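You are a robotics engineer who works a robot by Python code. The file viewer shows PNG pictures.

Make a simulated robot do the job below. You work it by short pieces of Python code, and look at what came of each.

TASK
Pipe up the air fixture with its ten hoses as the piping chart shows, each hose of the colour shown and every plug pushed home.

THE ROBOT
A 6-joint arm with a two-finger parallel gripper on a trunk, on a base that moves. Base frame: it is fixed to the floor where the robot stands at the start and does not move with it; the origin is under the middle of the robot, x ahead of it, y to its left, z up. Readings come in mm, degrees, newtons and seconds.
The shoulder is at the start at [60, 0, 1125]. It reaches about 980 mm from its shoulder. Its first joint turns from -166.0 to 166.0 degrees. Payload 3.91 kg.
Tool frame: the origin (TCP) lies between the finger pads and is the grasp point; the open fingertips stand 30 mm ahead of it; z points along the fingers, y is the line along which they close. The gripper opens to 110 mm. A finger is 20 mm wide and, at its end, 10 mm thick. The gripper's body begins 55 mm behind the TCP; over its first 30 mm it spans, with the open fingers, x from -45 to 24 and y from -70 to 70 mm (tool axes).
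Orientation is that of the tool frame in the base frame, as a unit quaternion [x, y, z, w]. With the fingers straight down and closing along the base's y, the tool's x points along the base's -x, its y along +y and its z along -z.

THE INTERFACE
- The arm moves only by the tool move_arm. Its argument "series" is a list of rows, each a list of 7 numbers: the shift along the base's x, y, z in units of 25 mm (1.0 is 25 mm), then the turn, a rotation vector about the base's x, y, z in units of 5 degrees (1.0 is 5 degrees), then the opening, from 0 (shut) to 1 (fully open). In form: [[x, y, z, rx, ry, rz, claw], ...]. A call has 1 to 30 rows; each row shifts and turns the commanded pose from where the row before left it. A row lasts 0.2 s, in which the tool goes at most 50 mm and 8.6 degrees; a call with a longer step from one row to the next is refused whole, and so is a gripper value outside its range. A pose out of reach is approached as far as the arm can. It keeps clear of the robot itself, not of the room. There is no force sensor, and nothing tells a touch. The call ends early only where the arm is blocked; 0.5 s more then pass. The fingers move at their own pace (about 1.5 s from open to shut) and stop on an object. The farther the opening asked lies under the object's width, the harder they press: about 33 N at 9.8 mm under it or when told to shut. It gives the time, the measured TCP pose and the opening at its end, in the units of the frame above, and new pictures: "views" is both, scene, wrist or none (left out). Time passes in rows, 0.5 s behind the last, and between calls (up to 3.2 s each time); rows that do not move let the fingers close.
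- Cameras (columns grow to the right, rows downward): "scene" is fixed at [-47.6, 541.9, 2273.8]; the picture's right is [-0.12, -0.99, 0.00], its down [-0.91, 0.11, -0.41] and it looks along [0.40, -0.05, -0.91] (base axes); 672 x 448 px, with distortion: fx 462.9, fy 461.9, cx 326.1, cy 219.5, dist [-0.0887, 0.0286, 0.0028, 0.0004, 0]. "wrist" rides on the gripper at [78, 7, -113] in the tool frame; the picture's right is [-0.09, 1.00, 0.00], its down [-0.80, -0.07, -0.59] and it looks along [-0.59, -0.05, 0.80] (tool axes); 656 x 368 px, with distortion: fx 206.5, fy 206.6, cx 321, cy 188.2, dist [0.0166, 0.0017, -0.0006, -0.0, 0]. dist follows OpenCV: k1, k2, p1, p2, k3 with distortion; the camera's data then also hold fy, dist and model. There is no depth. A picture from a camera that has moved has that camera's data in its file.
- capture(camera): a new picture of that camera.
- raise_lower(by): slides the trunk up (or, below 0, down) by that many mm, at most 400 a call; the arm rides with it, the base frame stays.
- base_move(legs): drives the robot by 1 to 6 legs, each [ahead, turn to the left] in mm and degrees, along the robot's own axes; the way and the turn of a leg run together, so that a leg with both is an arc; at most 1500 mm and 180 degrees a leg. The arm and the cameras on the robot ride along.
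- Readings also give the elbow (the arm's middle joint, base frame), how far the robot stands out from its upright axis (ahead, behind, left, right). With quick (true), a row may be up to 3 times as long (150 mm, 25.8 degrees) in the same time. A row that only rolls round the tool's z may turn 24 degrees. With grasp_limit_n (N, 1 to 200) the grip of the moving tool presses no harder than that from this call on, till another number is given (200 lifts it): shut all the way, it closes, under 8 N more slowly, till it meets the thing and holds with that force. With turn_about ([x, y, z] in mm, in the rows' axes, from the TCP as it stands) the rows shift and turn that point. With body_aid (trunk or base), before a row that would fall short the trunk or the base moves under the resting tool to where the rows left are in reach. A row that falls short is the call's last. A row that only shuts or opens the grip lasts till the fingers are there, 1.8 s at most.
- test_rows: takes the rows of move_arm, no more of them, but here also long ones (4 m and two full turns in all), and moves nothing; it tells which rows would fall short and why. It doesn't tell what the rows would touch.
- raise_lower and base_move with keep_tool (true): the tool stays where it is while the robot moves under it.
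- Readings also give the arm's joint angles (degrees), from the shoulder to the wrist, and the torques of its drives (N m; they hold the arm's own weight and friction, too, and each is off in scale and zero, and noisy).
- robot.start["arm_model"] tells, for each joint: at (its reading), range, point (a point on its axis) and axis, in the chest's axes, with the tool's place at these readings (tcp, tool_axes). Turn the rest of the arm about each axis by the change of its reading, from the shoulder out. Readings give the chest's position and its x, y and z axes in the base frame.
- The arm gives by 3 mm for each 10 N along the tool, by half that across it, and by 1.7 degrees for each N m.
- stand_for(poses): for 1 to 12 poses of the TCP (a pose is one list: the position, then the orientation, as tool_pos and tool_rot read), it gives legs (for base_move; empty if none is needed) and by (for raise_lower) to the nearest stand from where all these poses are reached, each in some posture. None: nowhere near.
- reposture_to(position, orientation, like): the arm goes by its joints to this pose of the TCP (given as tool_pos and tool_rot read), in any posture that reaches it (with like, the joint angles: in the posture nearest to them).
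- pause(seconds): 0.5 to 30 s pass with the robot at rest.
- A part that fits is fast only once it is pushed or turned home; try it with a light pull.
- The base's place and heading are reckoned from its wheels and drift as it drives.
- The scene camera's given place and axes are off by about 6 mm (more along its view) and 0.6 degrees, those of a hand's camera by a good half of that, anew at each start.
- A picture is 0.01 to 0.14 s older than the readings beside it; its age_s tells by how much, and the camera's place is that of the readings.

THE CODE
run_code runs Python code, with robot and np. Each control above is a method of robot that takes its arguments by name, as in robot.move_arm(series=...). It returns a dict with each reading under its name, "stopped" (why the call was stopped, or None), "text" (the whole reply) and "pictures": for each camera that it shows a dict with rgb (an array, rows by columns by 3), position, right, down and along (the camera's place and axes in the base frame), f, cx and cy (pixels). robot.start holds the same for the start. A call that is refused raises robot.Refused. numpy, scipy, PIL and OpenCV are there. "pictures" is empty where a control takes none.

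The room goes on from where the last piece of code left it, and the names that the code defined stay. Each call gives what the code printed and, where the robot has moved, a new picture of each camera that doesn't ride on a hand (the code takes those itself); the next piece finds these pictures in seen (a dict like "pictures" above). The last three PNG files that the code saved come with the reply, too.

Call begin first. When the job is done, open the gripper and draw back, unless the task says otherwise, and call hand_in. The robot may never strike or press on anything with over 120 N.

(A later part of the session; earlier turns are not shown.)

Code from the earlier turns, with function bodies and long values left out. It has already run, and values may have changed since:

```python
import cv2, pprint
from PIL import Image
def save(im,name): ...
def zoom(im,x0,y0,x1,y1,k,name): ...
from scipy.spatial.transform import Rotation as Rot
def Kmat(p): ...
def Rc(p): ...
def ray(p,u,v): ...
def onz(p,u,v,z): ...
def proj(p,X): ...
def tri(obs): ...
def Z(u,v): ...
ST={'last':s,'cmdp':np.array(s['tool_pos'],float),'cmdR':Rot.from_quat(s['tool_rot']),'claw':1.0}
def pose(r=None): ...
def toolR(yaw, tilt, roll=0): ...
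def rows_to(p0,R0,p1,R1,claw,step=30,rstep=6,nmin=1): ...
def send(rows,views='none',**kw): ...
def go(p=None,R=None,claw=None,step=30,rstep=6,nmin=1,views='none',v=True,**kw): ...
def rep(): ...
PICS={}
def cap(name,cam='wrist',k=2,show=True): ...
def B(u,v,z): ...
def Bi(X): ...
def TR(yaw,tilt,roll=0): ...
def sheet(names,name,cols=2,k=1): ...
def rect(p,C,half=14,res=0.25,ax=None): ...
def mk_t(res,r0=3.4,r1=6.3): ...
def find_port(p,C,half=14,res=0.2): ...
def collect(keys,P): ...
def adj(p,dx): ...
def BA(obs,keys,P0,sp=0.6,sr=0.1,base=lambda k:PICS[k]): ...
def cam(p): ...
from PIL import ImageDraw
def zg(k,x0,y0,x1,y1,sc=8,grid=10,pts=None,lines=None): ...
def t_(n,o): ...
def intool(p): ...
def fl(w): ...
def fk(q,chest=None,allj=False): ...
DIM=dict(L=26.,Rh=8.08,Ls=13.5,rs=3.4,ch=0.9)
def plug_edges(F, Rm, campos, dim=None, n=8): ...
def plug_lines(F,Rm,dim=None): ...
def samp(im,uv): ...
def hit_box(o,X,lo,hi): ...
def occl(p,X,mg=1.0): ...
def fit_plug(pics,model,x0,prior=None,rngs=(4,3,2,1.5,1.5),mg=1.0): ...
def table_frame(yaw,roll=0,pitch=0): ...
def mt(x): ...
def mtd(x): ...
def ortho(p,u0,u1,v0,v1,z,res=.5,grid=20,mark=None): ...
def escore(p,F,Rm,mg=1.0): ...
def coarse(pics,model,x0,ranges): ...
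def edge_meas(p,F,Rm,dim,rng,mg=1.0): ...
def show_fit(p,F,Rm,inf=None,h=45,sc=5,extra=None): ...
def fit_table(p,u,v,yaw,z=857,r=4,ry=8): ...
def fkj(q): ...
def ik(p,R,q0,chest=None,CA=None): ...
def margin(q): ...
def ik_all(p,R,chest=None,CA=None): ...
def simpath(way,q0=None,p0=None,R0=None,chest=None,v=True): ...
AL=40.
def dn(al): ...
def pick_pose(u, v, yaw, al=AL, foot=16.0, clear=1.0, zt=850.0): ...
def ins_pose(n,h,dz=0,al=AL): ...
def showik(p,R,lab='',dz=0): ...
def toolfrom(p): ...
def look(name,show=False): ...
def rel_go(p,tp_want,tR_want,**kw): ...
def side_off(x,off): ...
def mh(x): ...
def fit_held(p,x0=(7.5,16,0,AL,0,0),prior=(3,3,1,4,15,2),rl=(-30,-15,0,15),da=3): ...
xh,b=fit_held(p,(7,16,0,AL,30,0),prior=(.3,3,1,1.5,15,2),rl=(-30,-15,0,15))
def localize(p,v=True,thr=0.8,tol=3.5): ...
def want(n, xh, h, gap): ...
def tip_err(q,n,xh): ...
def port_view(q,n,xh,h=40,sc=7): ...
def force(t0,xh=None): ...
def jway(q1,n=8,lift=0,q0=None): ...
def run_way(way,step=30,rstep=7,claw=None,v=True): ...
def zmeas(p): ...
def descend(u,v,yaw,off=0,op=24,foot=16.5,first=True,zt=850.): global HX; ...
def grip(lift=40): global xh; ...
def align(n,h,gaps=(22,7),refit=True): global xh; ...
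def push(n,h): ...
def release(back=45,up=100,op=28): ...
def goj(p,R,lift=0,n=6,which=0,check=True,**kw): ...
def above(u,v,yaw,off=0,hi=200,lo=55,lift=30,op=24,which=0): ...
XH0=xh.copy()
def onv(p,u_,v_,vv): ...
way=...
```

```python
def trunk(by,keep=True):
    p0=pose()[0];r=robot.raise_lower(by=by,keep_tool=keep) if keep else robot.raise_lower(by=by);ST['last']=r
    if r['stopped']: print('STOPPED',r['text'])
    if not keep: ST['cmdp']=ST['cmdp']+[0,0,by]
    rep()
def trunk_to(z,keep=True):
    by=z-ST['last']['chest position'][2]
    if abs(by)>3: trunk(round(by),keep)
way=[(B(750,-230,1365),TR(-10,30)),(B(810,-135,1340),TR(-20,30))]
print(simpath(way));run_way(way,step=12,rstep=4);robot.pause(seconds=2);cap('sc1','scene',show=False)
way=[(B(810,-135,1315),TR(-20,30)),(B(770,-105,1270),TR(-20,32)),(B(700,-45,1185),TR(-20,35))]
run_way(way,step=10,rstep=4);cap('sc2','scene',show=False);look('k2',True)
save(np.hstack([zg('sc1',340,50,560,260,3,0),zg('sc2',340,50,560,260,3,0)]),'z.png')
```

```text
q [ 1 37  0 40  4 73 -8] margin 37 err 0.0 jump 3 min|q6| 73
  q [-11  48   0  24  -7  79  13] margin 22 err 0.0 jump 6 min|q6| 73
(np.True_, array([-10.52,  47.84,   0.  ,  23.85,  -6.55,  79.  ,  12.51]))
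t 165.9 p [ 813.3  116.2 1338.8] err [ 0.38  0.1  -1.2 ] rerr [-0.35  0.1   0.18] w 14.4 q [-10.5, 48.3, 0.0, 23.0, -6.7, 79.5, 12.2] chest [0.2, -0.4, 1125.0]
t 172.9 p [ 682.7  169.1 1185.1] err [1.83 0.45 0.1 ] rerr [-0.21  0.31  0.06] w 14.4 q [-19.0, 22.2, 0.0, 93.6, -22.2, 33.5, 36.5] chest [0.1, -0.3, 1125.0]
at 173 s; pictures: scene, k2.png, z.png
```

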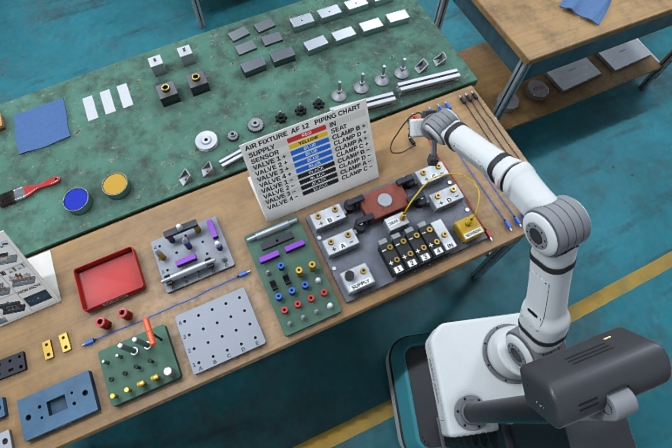

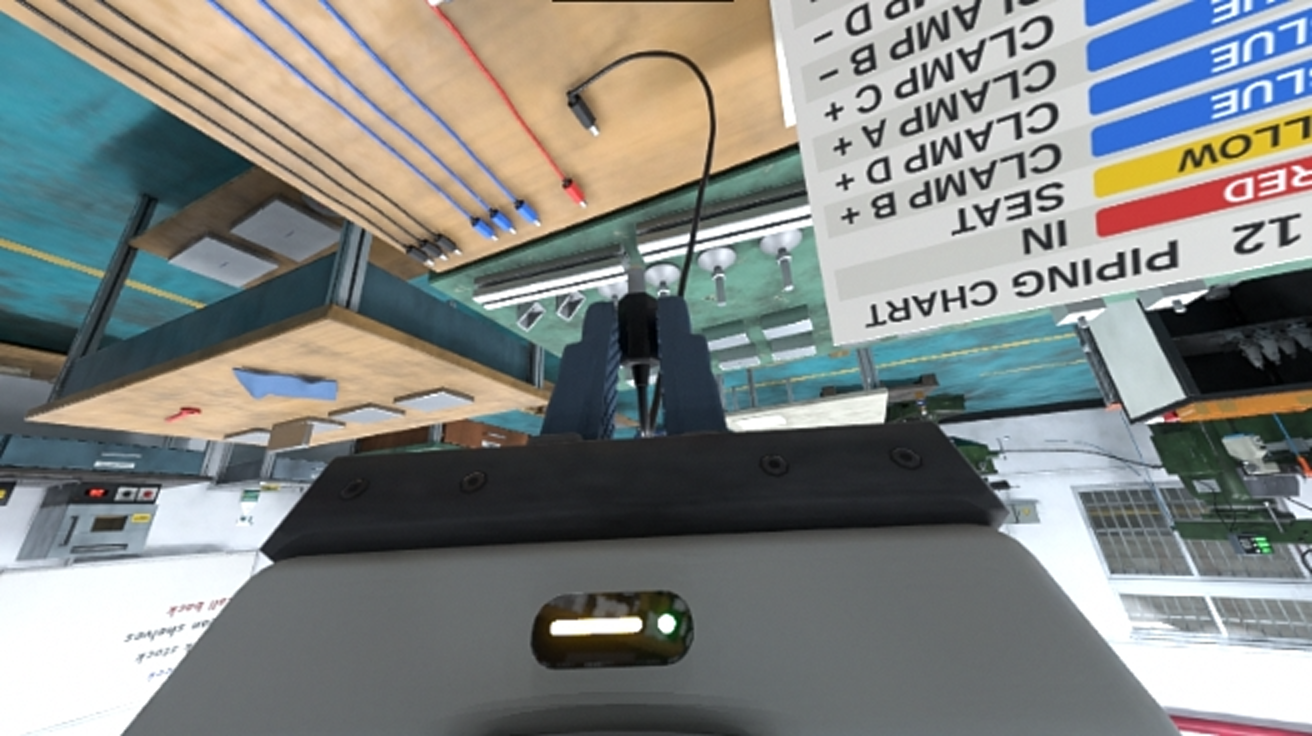

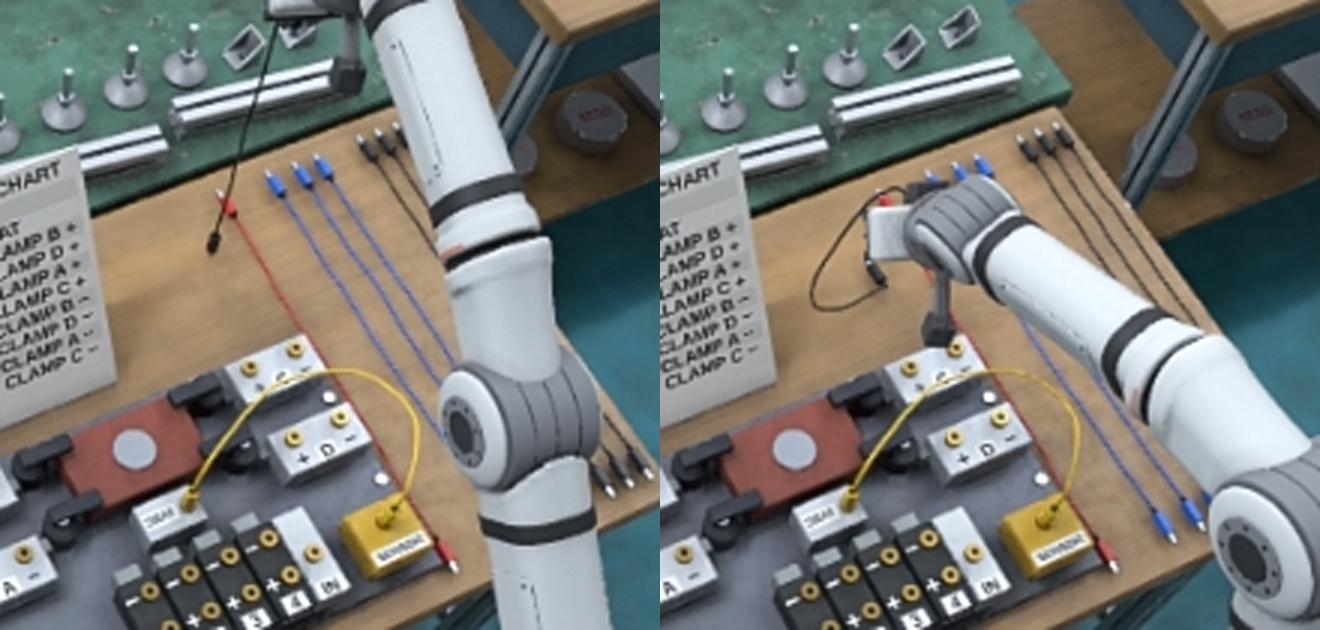

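```python
print(Bi(onz(cam(PICS['k2']),291,55,857)))
trunk_to(875)
n='1-';h=-10
pw,Rw=want(n,xh,h,55)
way=[(B(600,40,1110),TR(-15,40)),(pw+[0,0,30],Rw),(pw,Rw)]
print(simpath(way));run_way(way,step=12,rstep=4);p=look('k3',True)
```

```text
[ 839.65 -150.31  857.  ]
t 177.2 p [ 681.9  168.9 1184.9] err [ 1.03  0.25 -0.1 ] rerr [-0.22 -0.05  0.06] w 14.4 q [-19.0, 21.6, 0.0, 55.5, -13.0, 70.4, 22.1] chest [1.3, -1.1, 876.4]
  q [-30   2   0  95 -23  49  38] margin 49 err 0.0 jump 8 min|q6| 49
  q [-49  -9   0 117 -37  46  61] margin 30 err 0.0 jump 3 min|q6| 46
  q [-49  -8   0 121 -40  42  66] margin 26 err 0.0 jump 2 min|q6| 42
(np.True_, array([-49.11,  -7.95,   0.  , 120.8 , -39.6 ,  42.28,  65.5 ]))
t 184.2 p [ 414.4  272.3 1010.4] err [ 0.98  1.05 -1.85] rerr [-0.14  0.5   0.23] w 14.4 q [-48.4, -7.7, 0.0, 120.4, -38.7, 42.2, 64.1] chest [1.2, -1.1, 876.4]
at 184 s; pictures: scene, k3.png
```

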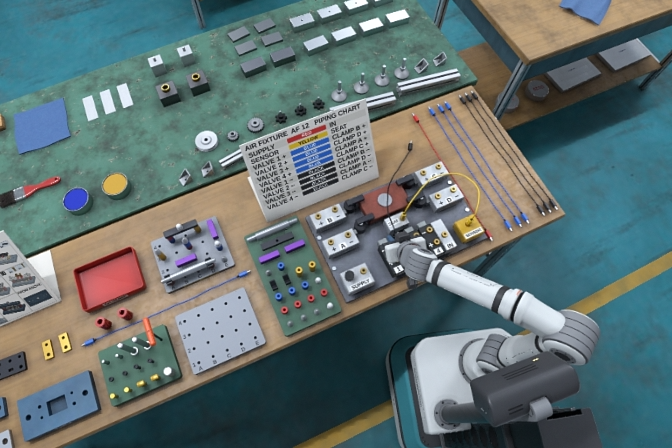

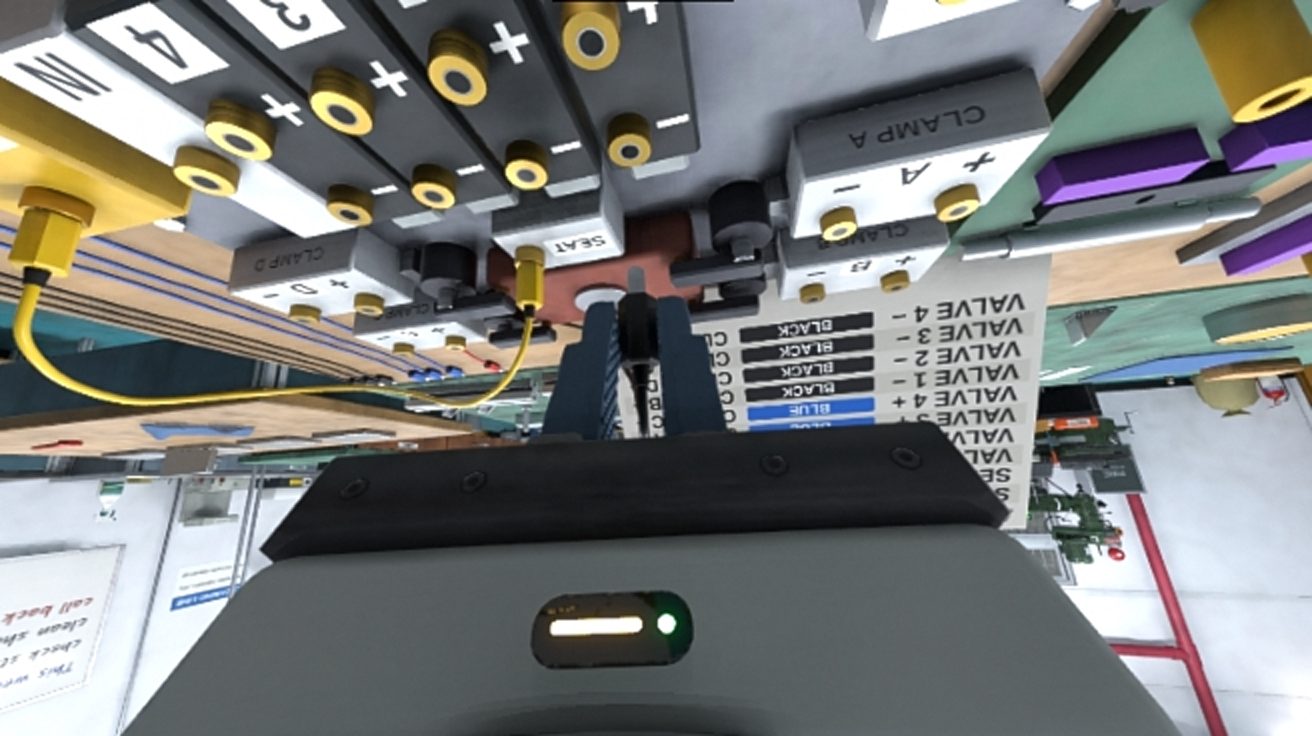

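```python
print('before',XH0);e=align(n,h)
```

```text
before [ 7.09 15.06 -0.03 40.09 29.95 -0.37]
held [ 6.95 15.53 -0.38 40.12 13.38 -1.26] 38 32 sd [0.31 0.2  0.18 0.79 3.26 0.79] tip [13.53 -0.08 47.3 ]
gap 22 tip [-0.89  1.51 22.81] ['IN', '1+', '1-', '2+', '3+', '3-', '4+', '4-', 'A+', 'A-', 'B+', 'B-']
gap 7 tip [1.4  0.01 7.13] ['SUPPLY', 'IN', '1+', '1-', '2+', '2-', '3+', '3-', '4+', '4-', 'A+', 'A-']
again tip [ 0.08 -0.44  5.83] ['SUPPLY', 'IN', '1+', '1-', '2+', '2-', '3+', '3-', '4+', '4-', 'A+', 'A-']
at 187 s; pictures: scene, z1.png
```

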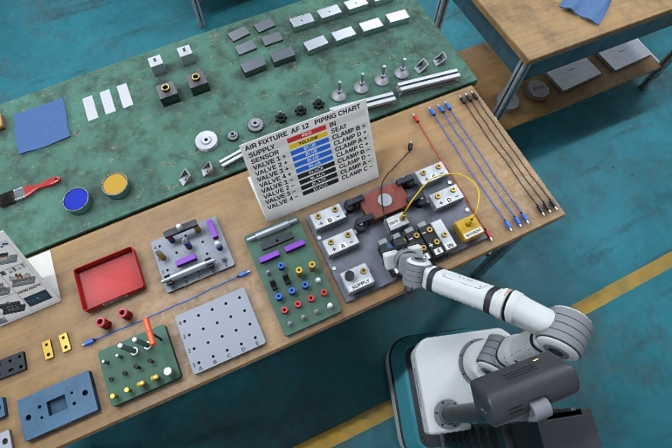

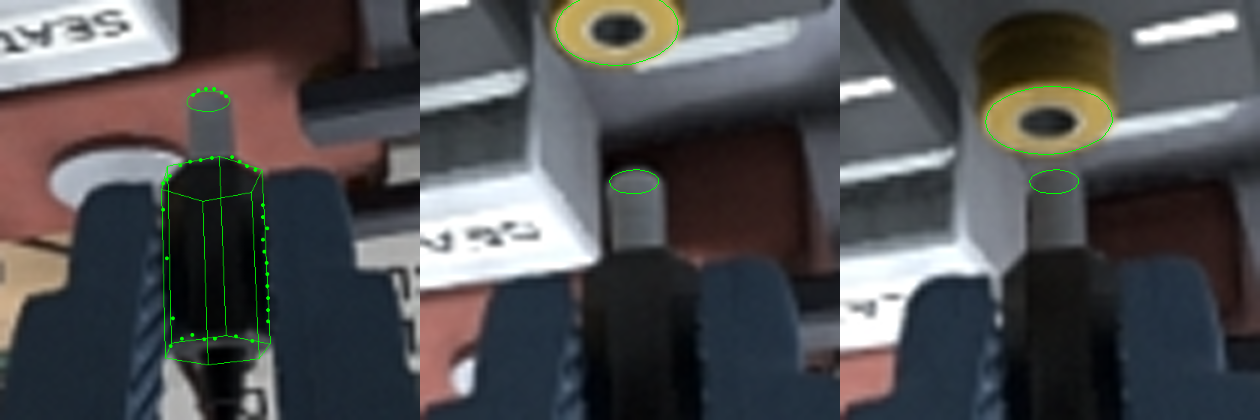

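```python
ok=push(n,h)
if ok: release()
```

```text
cmd -4.5 tip [ 0.19 -0.2  -3.12] F [ 4.05 -0.31  1.98] w 14.4 11
cmd -20.0 tip [  0.8   -0.61 -13.58] F [ 1.33 -1.02 14.39] w 14.4 8
cmd -11.1 tip [  0.05  -0.3  -13.36] F [ 2.25  3.52 -7.52] w 14.4 8
cmd -17.6 tip [  0.31  -0.39 -13.42] F [4.15 0.95 9.34] w 14.4 9
LATCHED
at 197 s; pictures: scene, z2.png, r1.png
```

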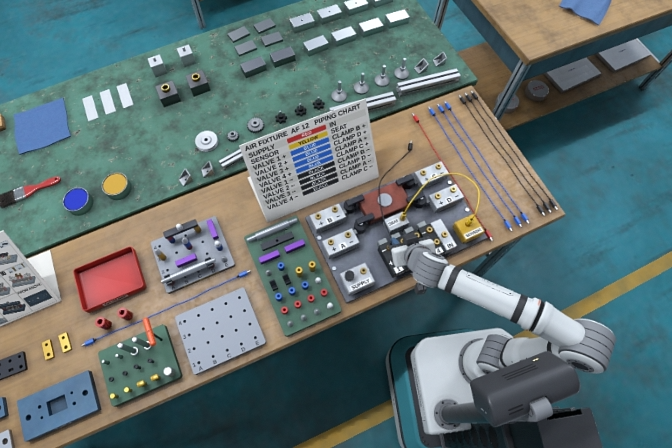

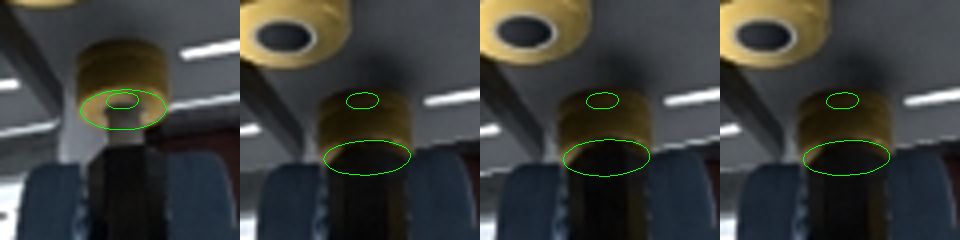

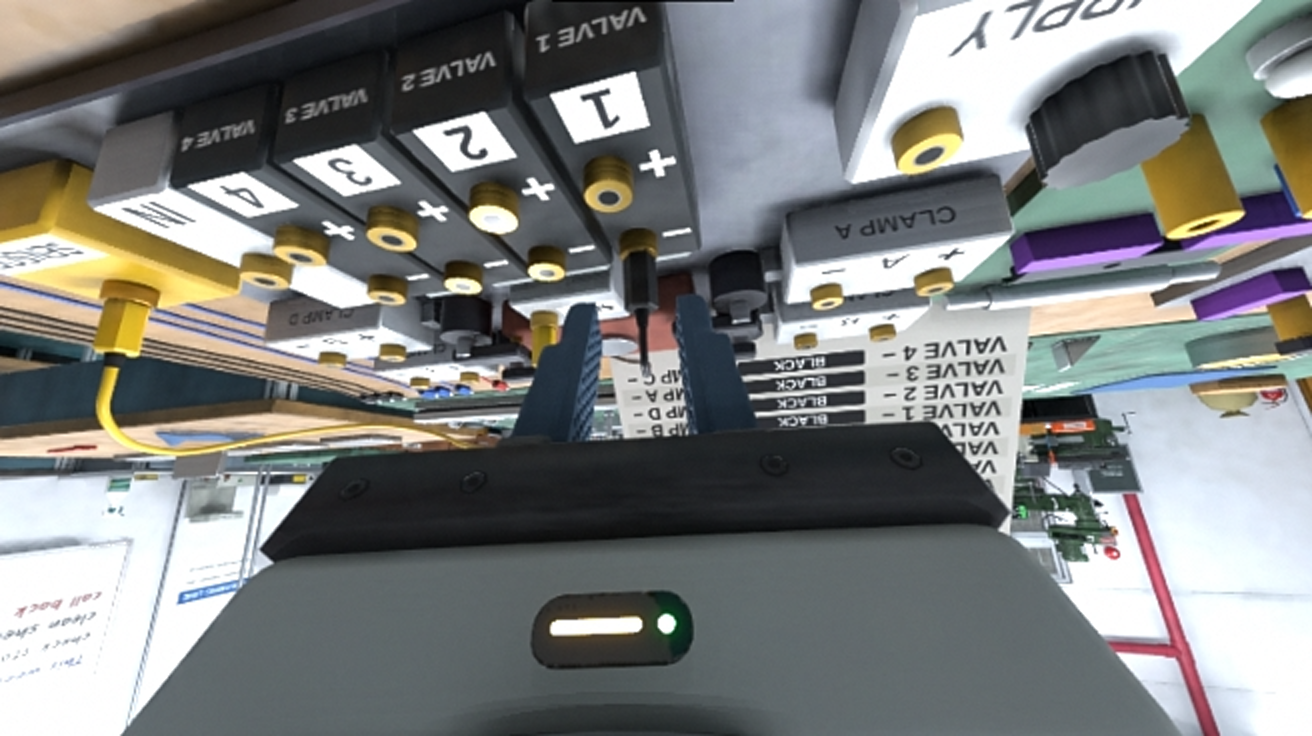

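```python
print(Bi(onz(seen['scene'],410,146,857)))
trunk_to(1125,False)
pp,pR=pick_pose(840,-150,-42);showik(pp+[0,0,200],pR);showik(pp,pR)
goj(pp+[0,0,220],pR,claw=24/110);go(pp+[0,0,90],pR,step=15)
p=look('k4',True);save(ortho(p,760,920,-260,-40,857,.25),'z.png')
```

```text
[ 835.96 -127.04  857.  ]
t 200.6 p [ 381.7  267.8 1327.7] err [-0.12  1.05  0.05] rerr [ 0.04  0.03 -0.08] w 28.5 q [-52.8, -13.2, 0.0, 114.5, -35.1, 53.8, 59.8] chest [-0.4, -0.5, 1121.5]
 [([-17, 45, 77, -65, 34, -89], 69), ([-17, 45, 77, 115, -34, 91], 49)]
 [([-17, 63, 76, -92, 31, -58], 54), ([-17, 63, 76, 88, -31, 122], 49)]
[[521.0, 126.0, 1317.0], [596.0, 99.0, 1294.0], [666.0, 59.0, 1261.0], [729.0, 7.0, 1217.0], [780.0, -57.0, 1162.0], [816.0, -129.0, 1098.0]]
t 205.8 p [ 819.4  124.6 1097.8] err [ 2.22  0.63 -0.22] rerr [-0.19 -0.2   0.13] w 23.3 q [-17.1, 43.9, 0.0, 76.4, -62.7, 34.7, -92.9] chest [-0.4, -0.3, 1121.5]
t 208.0 p [816.8 125.1 968.9] err [-0.38  1.13  0.88] rerr [ 0.06 -0.26  0.13] w 23.3 q [-17.1, 54.2, 0.0, 78.9, -81.8, 30.8, -70.1] chest [-0.3, -0.5, 1121.5]
at 208 s; pictures: scene, k4.png, z.png
```

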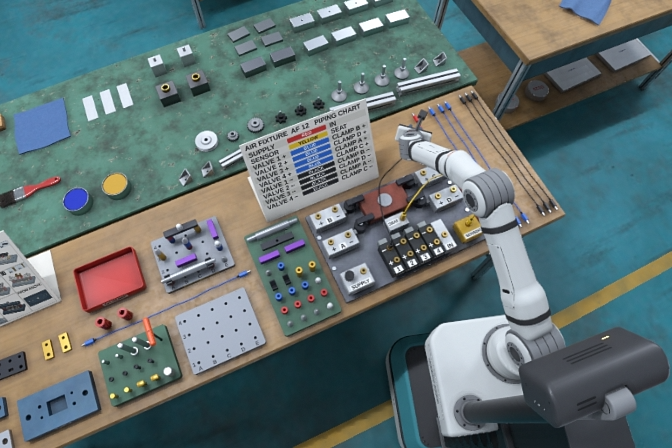

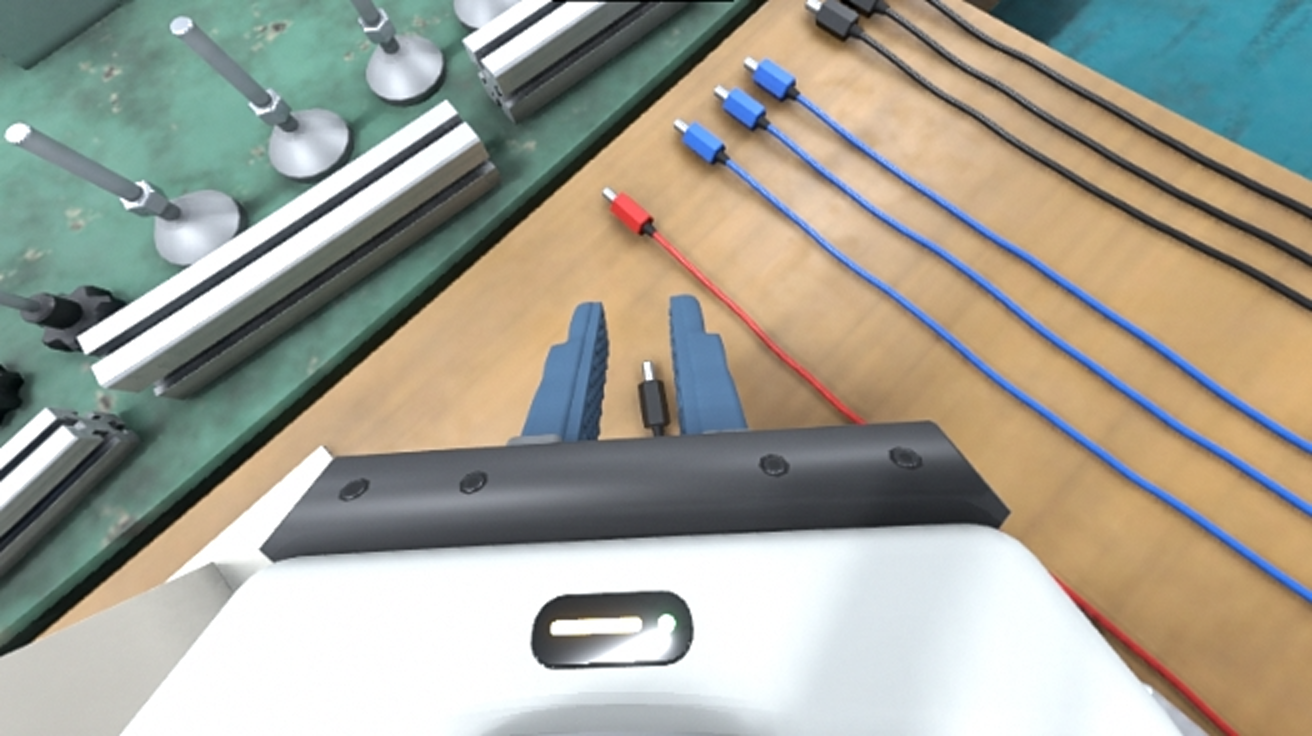

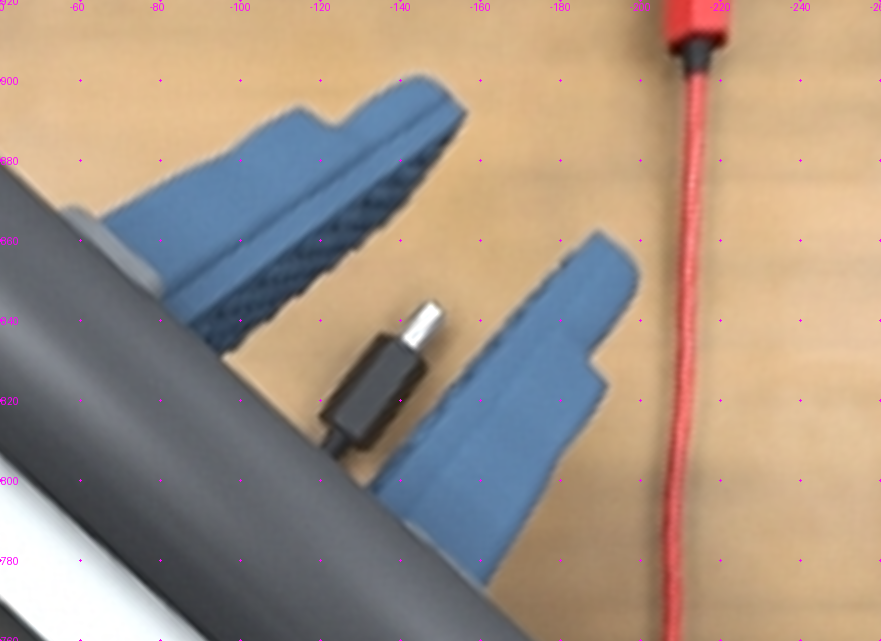

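```python
go(pp+[0,0,260],pR,step=20,v=False)
sc=seen['scene'];c=sc['position']+sc['along']*760;print(c)
def frameR(z,x):
    z=np.array(z,float);z/=np.linalg.norm(z);x=np.array(x,float);x-=z*(x@z);x/=np.linalg.norm(x);return Rot.from_matrix(np.c_[x,np.cross(z,x),z])
pt=c+sc['right']*-20
Ra=frameR(-sc['right']*.5-sc['down']*.85,sc['along']);Rb=Ra*Rot.from_euler('z',-90,degrees=True);Rb2=Ra*Rot.from_euler('z',90,degrees=True)
for R_ in(Ra,Rb,Rb2): showik(pt+R_.apply([0,0,70]),R_)
```

```text
[ 259.74  505.8  1579.69]
 [([-79, 10, 82, -116, 57, 94], 47), ([-79, 10, 82, 64, -57, -86], 58)]
 [([-79, 10, 82, -116, 57, 4], 47), ([-79, 10, 82, 64, -57, -176], -3)]
 [([-79, 10, 82, -116, 57, -176], -3), ([-79, 10, 82, 64, -57, 4], 58)]
at 210 s; pictures: scene
```

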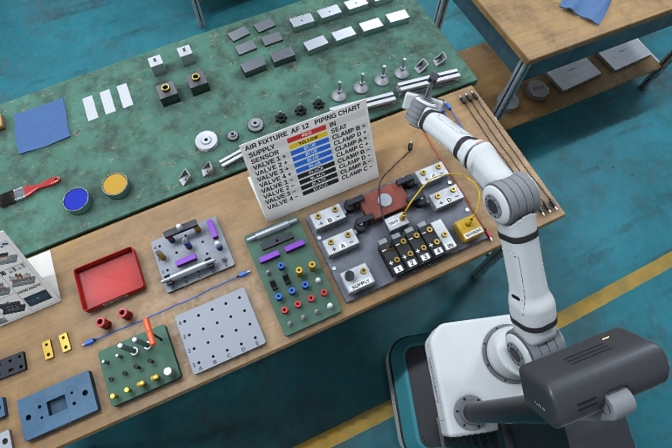

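```python
go(B(700,-100,1330),pR,v=False)
tp=pt+Ra.apply([0,0,70])
goj(tp,Ra,n=8)
def toolview(name,ax):
    p=cap(name,'scene',show=False);tp,tR=pose();res=.35
    zs=np.arange(-230,50,res);as_=np.arange(-120,120,res);A_,Z_=np.meshgrid(as_,zs);X=np.zeros((A_.size,3));X[:,ax]=A_.ravel();X[:,2]=Z_.ravel()
    p2=dict(p);tipuv=None
    uv=proj(p,tp+tR.apply(X)).reshape(len(zs),len(as_),2);I=Image.fromarray(samp(p['rgb'],uv));d=ImageDraw.Draw(I)
    for z in range(-220,50,20):
        d.text((0,(z+230)/res),str(z),fill=(255,0,255))
        for a in range(-100,120,20): x_,y_=(a+120)/res,(z+230)/res;d.ellipse([x_-1,y_-1,x_+1,y_+1],fill=(255,0,255))
    for a in range(-100,120,20): d.text(((a+120)/res,0),str(a),fill=(255,0,255))
    return np.array(I)
a=toolview('tv1',1);go(tp,Rb);b=toolview('tv2',0);save(np.hstack([a,b]),'z.png')
```

```text
[[705.0, -34.0, 1359.0], [703.0, 35.0, 1390.0], [692.0, 105.0, 1423.0], [671.0, 177.0, 1458.0], [639.0, 247.0, 1495.0], [595.0, 315.0, 1532.0], [540.0, 377.0, 1568.0], [474.0, 432.0, 1604.0]]
t 218.4 p [ 319.8  555.  1604.2] err [-1.15  0.52 -0.06] rerr [ 0.13  0.2  -0.07] w 23.3 q [-79.5, 10.3, 0.0, 81.6, -115.9, 57.2, 94.0] chest [-0.4, -0.5, 1121.5]
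t 222.1 p [ 322.3  555.1 1604.4] err [1.35 0.62 0.14] rerr [ 0.06 -0.08 -0.03] w 23.3 q [-79.2, 10.2, 0.0, 81.9, -116.6, 56.8, 4.5] chest [-0.3, -0.6, 1121.5]
at 222 s; pictures: scene, z.png
```

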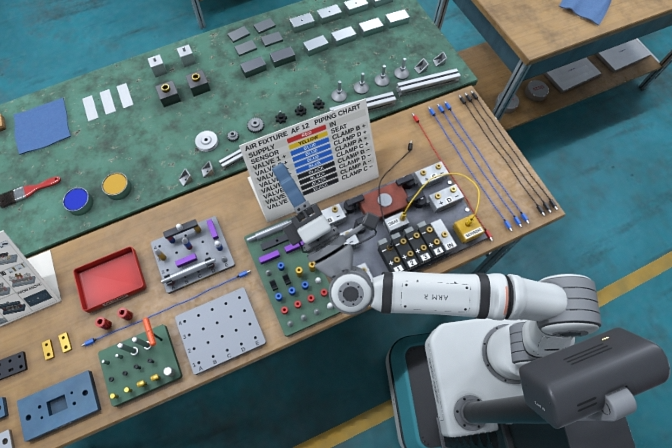

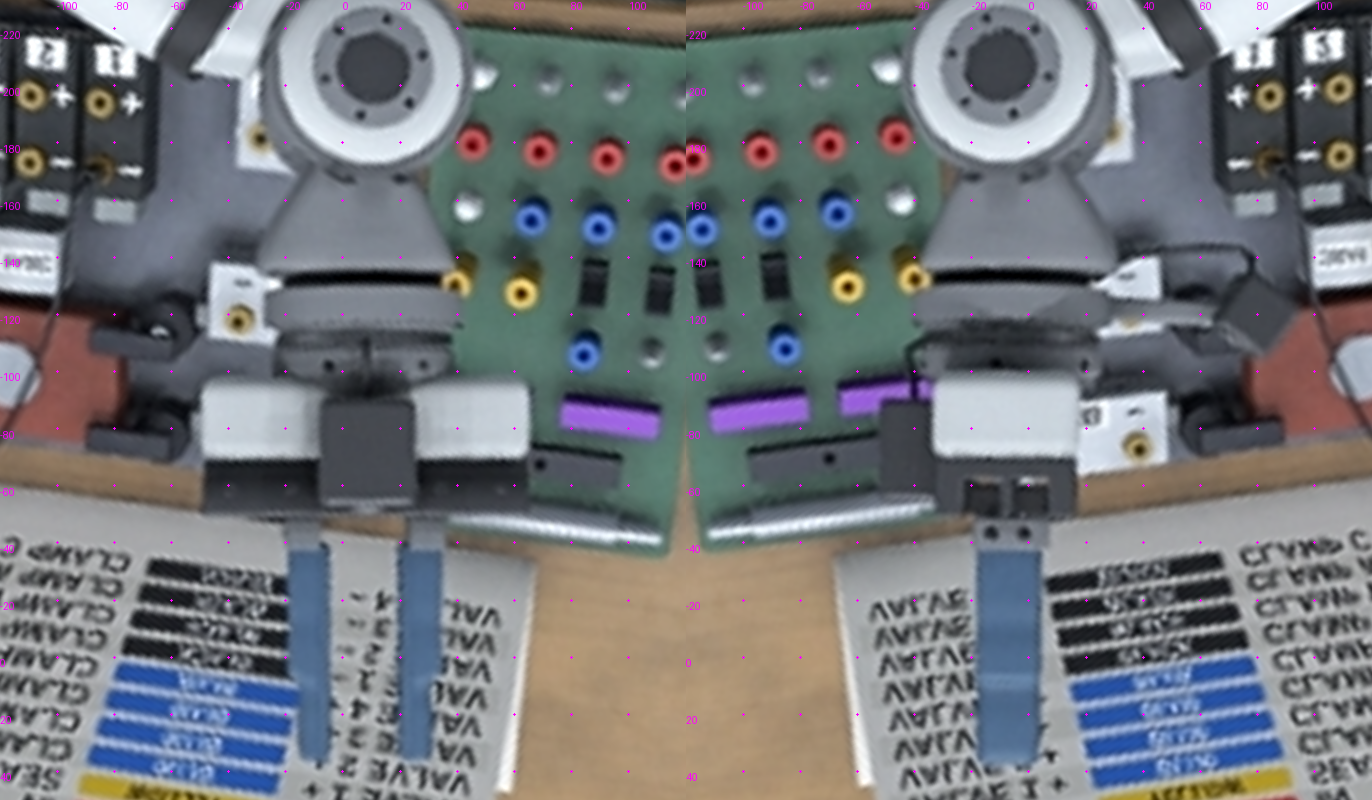

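```python
def grip(lift=40):
    global xh,XH0
    go(ST['cmdp']+[0,0,.5],v=False);go(claw=0.0,v=False);go(ST['cmdp']+[0,0,lift],step=10,v=False);w=ST['last']['width'];print('width',w)
    p=look('h');ro=30 if w>13.7 else 0
    if ro==0: ST['n0']+=.8
    xh,b=fit_held(p,(ST['n0'],16,0,AL,ro,0),prior=(.3,3,.7,1.2,4,1),rl=(0,));save(b,'z2.png');XH0=xh.copy()
def align(n,h,gaps=(22,7),refit=True):
    global xh
    ims=[];p=look('al');print('width',ST['last']['width'])
    if refit:
        x0=XH0.copy();x0[0]=ST['n0'];xh,b=fit_held(p,x0,prior=(.3,1.5,.5,1.,2,.7),rl=(0,),da=1);ims.append(cv2.resize(b,(420,420)))
        ch=(mh(xh)[0]+mh(xh)[1][:,2]*DIM['Ls'])-(mh(XH0)[0]+mh(XH0)[1][:,2]*DIM['Ls']);print('tip change',ch)
        if np.linalg.norm(ch)>1.6: save(np.hstack(ims),'z1.png');raise RuntimeError('plug moved in grip?')
    q=localize(p,False)
    for g in gaps:
        rel_go(q,*want(n,xh,h,g),step=8,v=False);q=localize(look('al'),False);e=tip_err(q,n,xh);print('gap',g,'tip',e,q['nloc']);ims.append(port_view(q,n,xh,35,6))
    for it in range(2):
        if np.hypot(*e[:2])<.6: break
        rel_go(q,*want(n,xh,h,gaps[-1]-1-it),step=8,v=False);q=localize(look('al'),False);e=tip_err(q,n,xh);print('again tip',e,q['nloc'])
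    save(np.hstack(ims),'z1.png');ST['q']=q;return e
pp,pR=pick_pose(832.5,-141,-37)
goj(B(700,-100,1330),pR,n=8);go(pp+[0,0,220],pR,v=False);go(pp+[0,0,55],pR,step=15)
x,f=descend(832.5,-141,-37,foot=17)
```

```text
[[541.0, 376.0, 1568.0], [597.0, 314.0, 1530.0], [640.0, 246.0, 1492.0], [672.0, 175.0, 1455.0], [692.0, 104.0, 1419.0], [703.0, 34.0, 1387.0], [705.0, -34.0, 1357.0], [700.0, -100.0, 1330.0]]
t 227.7 p [ 697.1  118.9 1330.3] err [-0.39  2.68  0.3 ] rerr [ 0.15 -0.3   0.2 ] w 23.3 q [-19.1, 16.0, 0.0, 84.9, -42.5, 44.3, -119.8] chest [-0.5, -0.5, 1121.5]
t 233.1 p [805.7 130.  932.6] err [-0.58  2.29 -0.42] rerr [ 0.16 -0.2   0.19] w 23.3 q [-16.8, 55.5, 0.0, 83.1, -95.6, 26.8, -58.7] chest [-0.2, -0.5, 1121.5]
fit [ 832.2  -141.96  857.    -36.77] 72 63
fit [ 832.6  -141.31  857.    -36.26] 69 63
fit [ 832.6  -141.64  857.    -36.53] 67 61
left to go [ 1.02  0.14 -1.45]
touch F [-0.98 -0.43  2.18] over bench 0.828316061057194
at 236 s; pictures: scene, z.png
```

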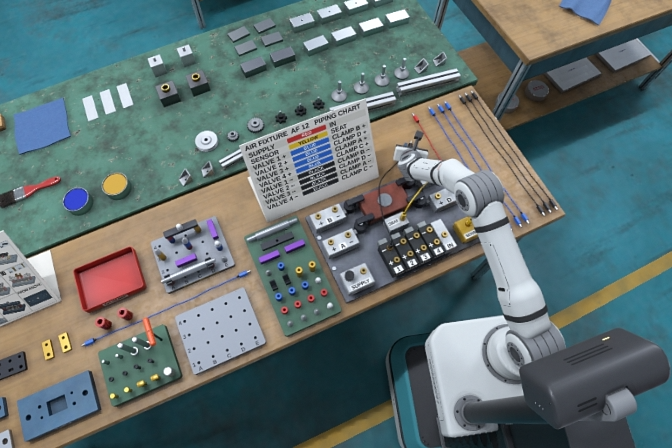

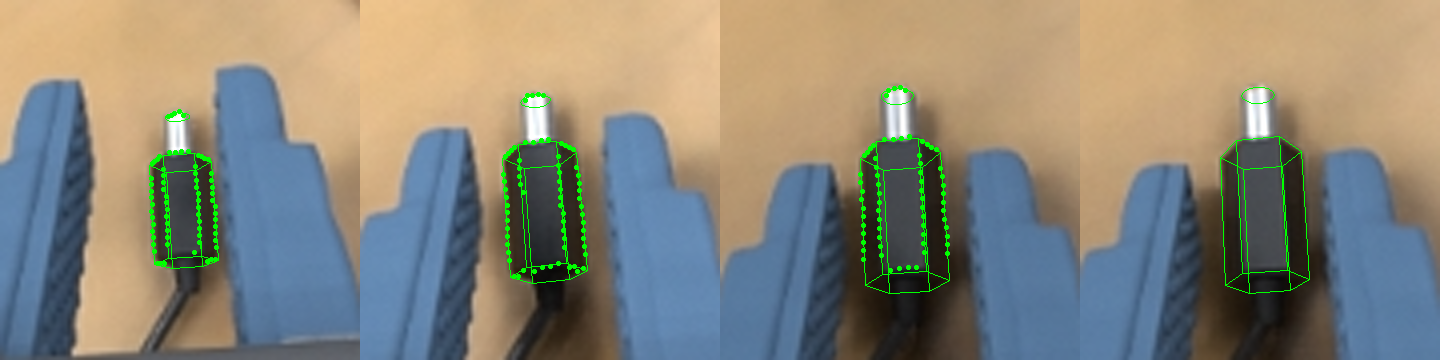

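```python
t0=np.array(ST['last']['joint torques']);go(ST['cmdp']+[0,0,-1],v=False);p=look('d');print(force(t0),zmeas(p)-877.02);ST['n0']=7.
grip()
n='B-';h=-65
pw,Rw=want(n,xh,h,55);showik(pw,Rw)
def plan(way0,pm,Rm_,way1,lift=30,n=6):
    ok,q1=simpath(way0,v=False)
    qs=ik_all(pm,Rm_);qm=qs[0]
    way=way0+jway(qm,n,lift=lift,q0=q1)[:-1]+[(pm,Rm_)]+way1
    print([Bi(a).round().astype(int).tolist() for a,b in way]);ok,q=simpath(way,v=False)
    if not ok: simpath(way)
    print('ok',ok,q.round());return way
way=plan([(B(770,-105,1040),ST['cmdR'])],B(700,40,1090),Rw,[(pw+[0,0,50],Rw),(pw,Rw)])
```

```text
[-1.91  0.84  5.39] 0.7441202421391608
width 14.4
held [ 7.01 16.82 -0.04 39.47 30.31 -0.54] 51 44 sd [0.29 0.19 0.15 0.86 1.29 0.54] tip [14.29  0.09 48.35]
 [([-52, 54, 65, -41, 73, 116], 41), ([-52, 54, 65, 139, -73, -64], 24)]
[[770, -105, 1040], [767, -87, 1069], [761, -67, 1090], [750, -44, 1102], [737, -19, 1105], [720, 9, 1101], [700, 40, 1090], [680, 249, 1065], [680, 249, 1015]]
ok True [-52.  54.   0.  65. -41.  73. 116.]
at 239 s; pictures: scene, z2.png
```

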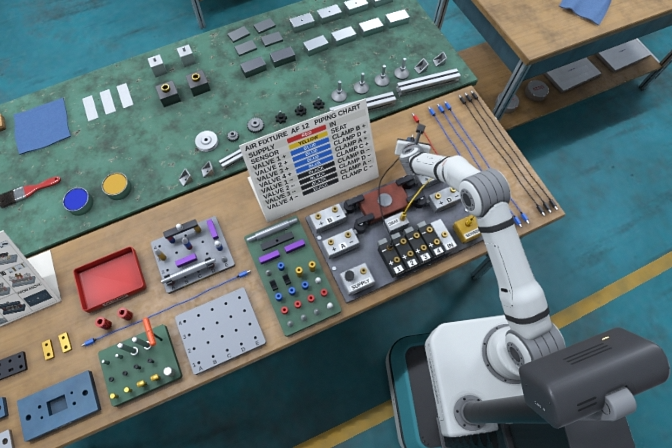

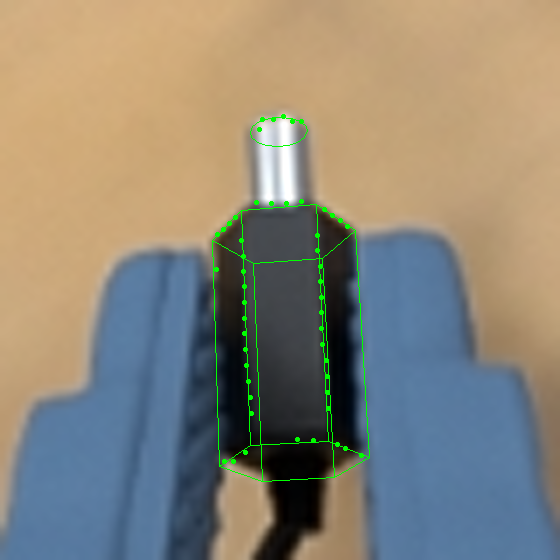

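```python
def scz(names_,box=(290,90,560,310),k=3):
    save(np.hstack([zg(n_,*box,k,0) for n_ in names_]),'z.png')
run_way(way[:7],step=18,rstep=6);cap('sc1','scene',show=False);run_way(way[7:],step=15);look('k5',True);cap('sc2','scene',show=False);scz(['sc1','sc2'])
e=align(n,h)
```

```text
t 249.0 p [ 655.   251.8 1088.1] err [-0.18  2.13 -1.9 ] rerr [-0.27  0.11 -0.3 ] w 14.4 q [-34.5, 39.0, 0.0, 82.5, -45.8, 61.9, 105.7] chest [-0.2, -0.4, 1121.5]
t 253.3 p [ 573.   444.2 1013.3] err [ 0.31  1.28 -1.29] rerr [-0.27  0.11 -0.3 ] w 14.4 q [-51.8, 54.7, 0.0, 64.9, -40.9, 73.5, 116.0] chest [-0.2, -0.5, 1121.5]
width 14.4
held [ 7.08 16.97  0.05 40.82 29.3  -0.49] 39 29 sd [0.33 0.22 0.2  0.84 1.83 0.41] tip [14.69  0.17 48.22]
tip change [ 0.4   0.07 -0.14]
gap 22 tip [ 1.13 -0.56 21.24] ['2+', '2-', 'A-', 'B+', 'B-']
gap 7 tip [-0.41 -0.09  7.5 ] ['2+', '2-', 'A-', 'B+', 'B-']
at 256 s; pictures: scene, k5.png, z.png, z1.png
```

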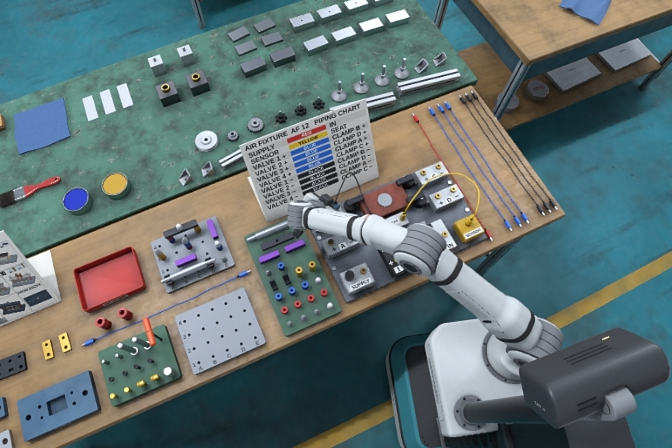

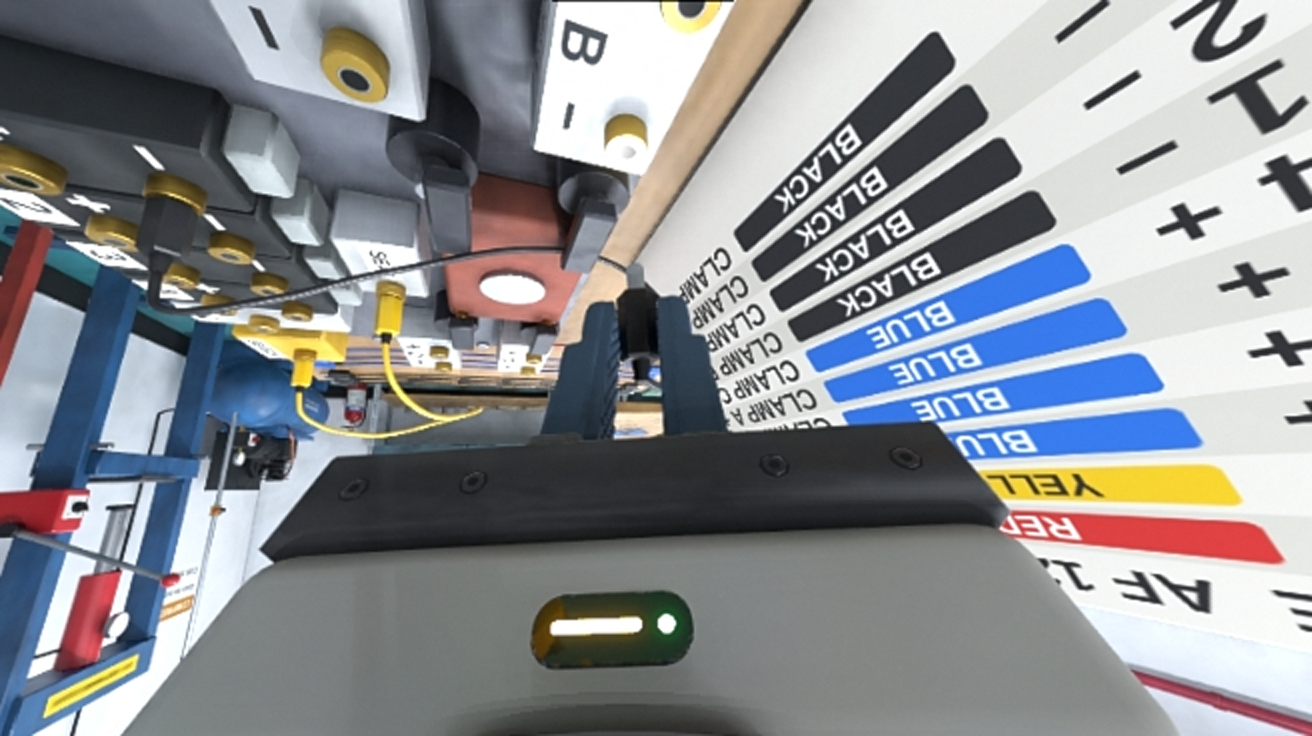

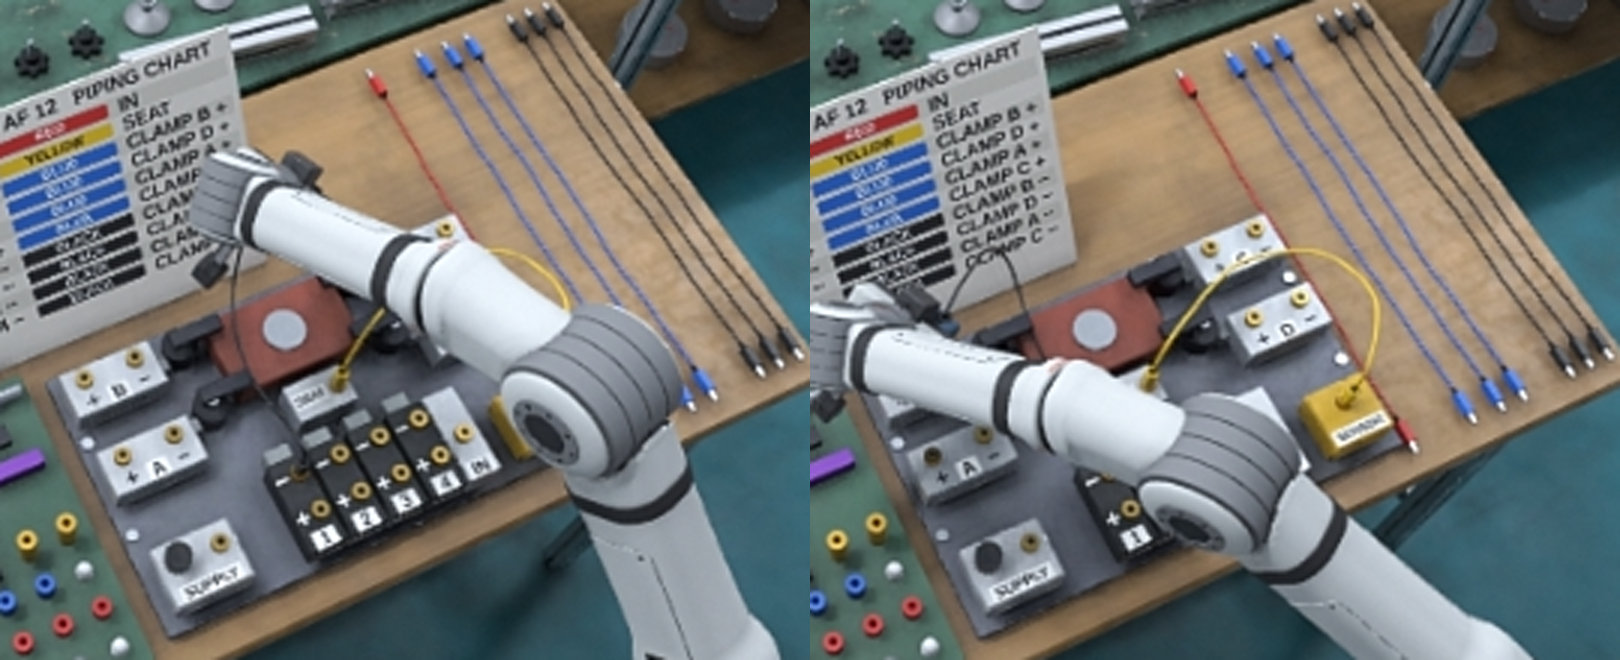

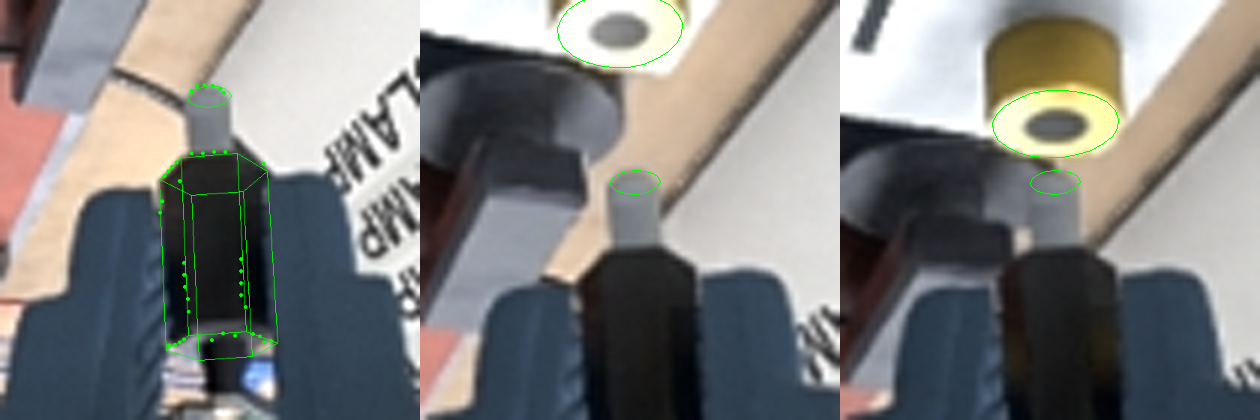

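```python
ok=push(n,h)
if ok:
    release(up=120)
    above(402.5,-425,181,off=-3.3,hi=220,lift=40)
```

```text
cmd -4.5 tip [-0.84  1.8  -4.5 ] F [ 0.16 -0.66  2.46] w 14.4 0
cmd -20.0 tip [  0.3    0.92 -12.62] F [-0.25 -3.98 15.36] w 14.4 2
cmd -10.1 tip [ -1.83   1.41 -13.68] F [ 2.22 -0.67 -5.04] w 14.4 0
cmd -16.6 tip [  0.24   1.2  -12.5 ] F [ 0.02 -1.41  6.45] w 14.4 2
LATCHED
[[693.0, 136.0, 1119.0], [690.0, -3.0, 1130.0], [659.0, -133.0, 1133.0], [602.0, -249.0, 1129.0], [526.0, -346.0, 1117.0], [434.0, -421.0, 1098.0]]
t 275.2 p [ 541.5 -266.8  933.3] err [0.38 3.46 0.28] rerr [-0.2  -0.02  0.05] w 23.7 q [19.0, 60.5, 0.0, 71.6, -28.0, 91.1, -26.8] chest [-0.0, -0.6, 1121.2]
at 275 s; pictures: scene, z2.png, r1.png
```

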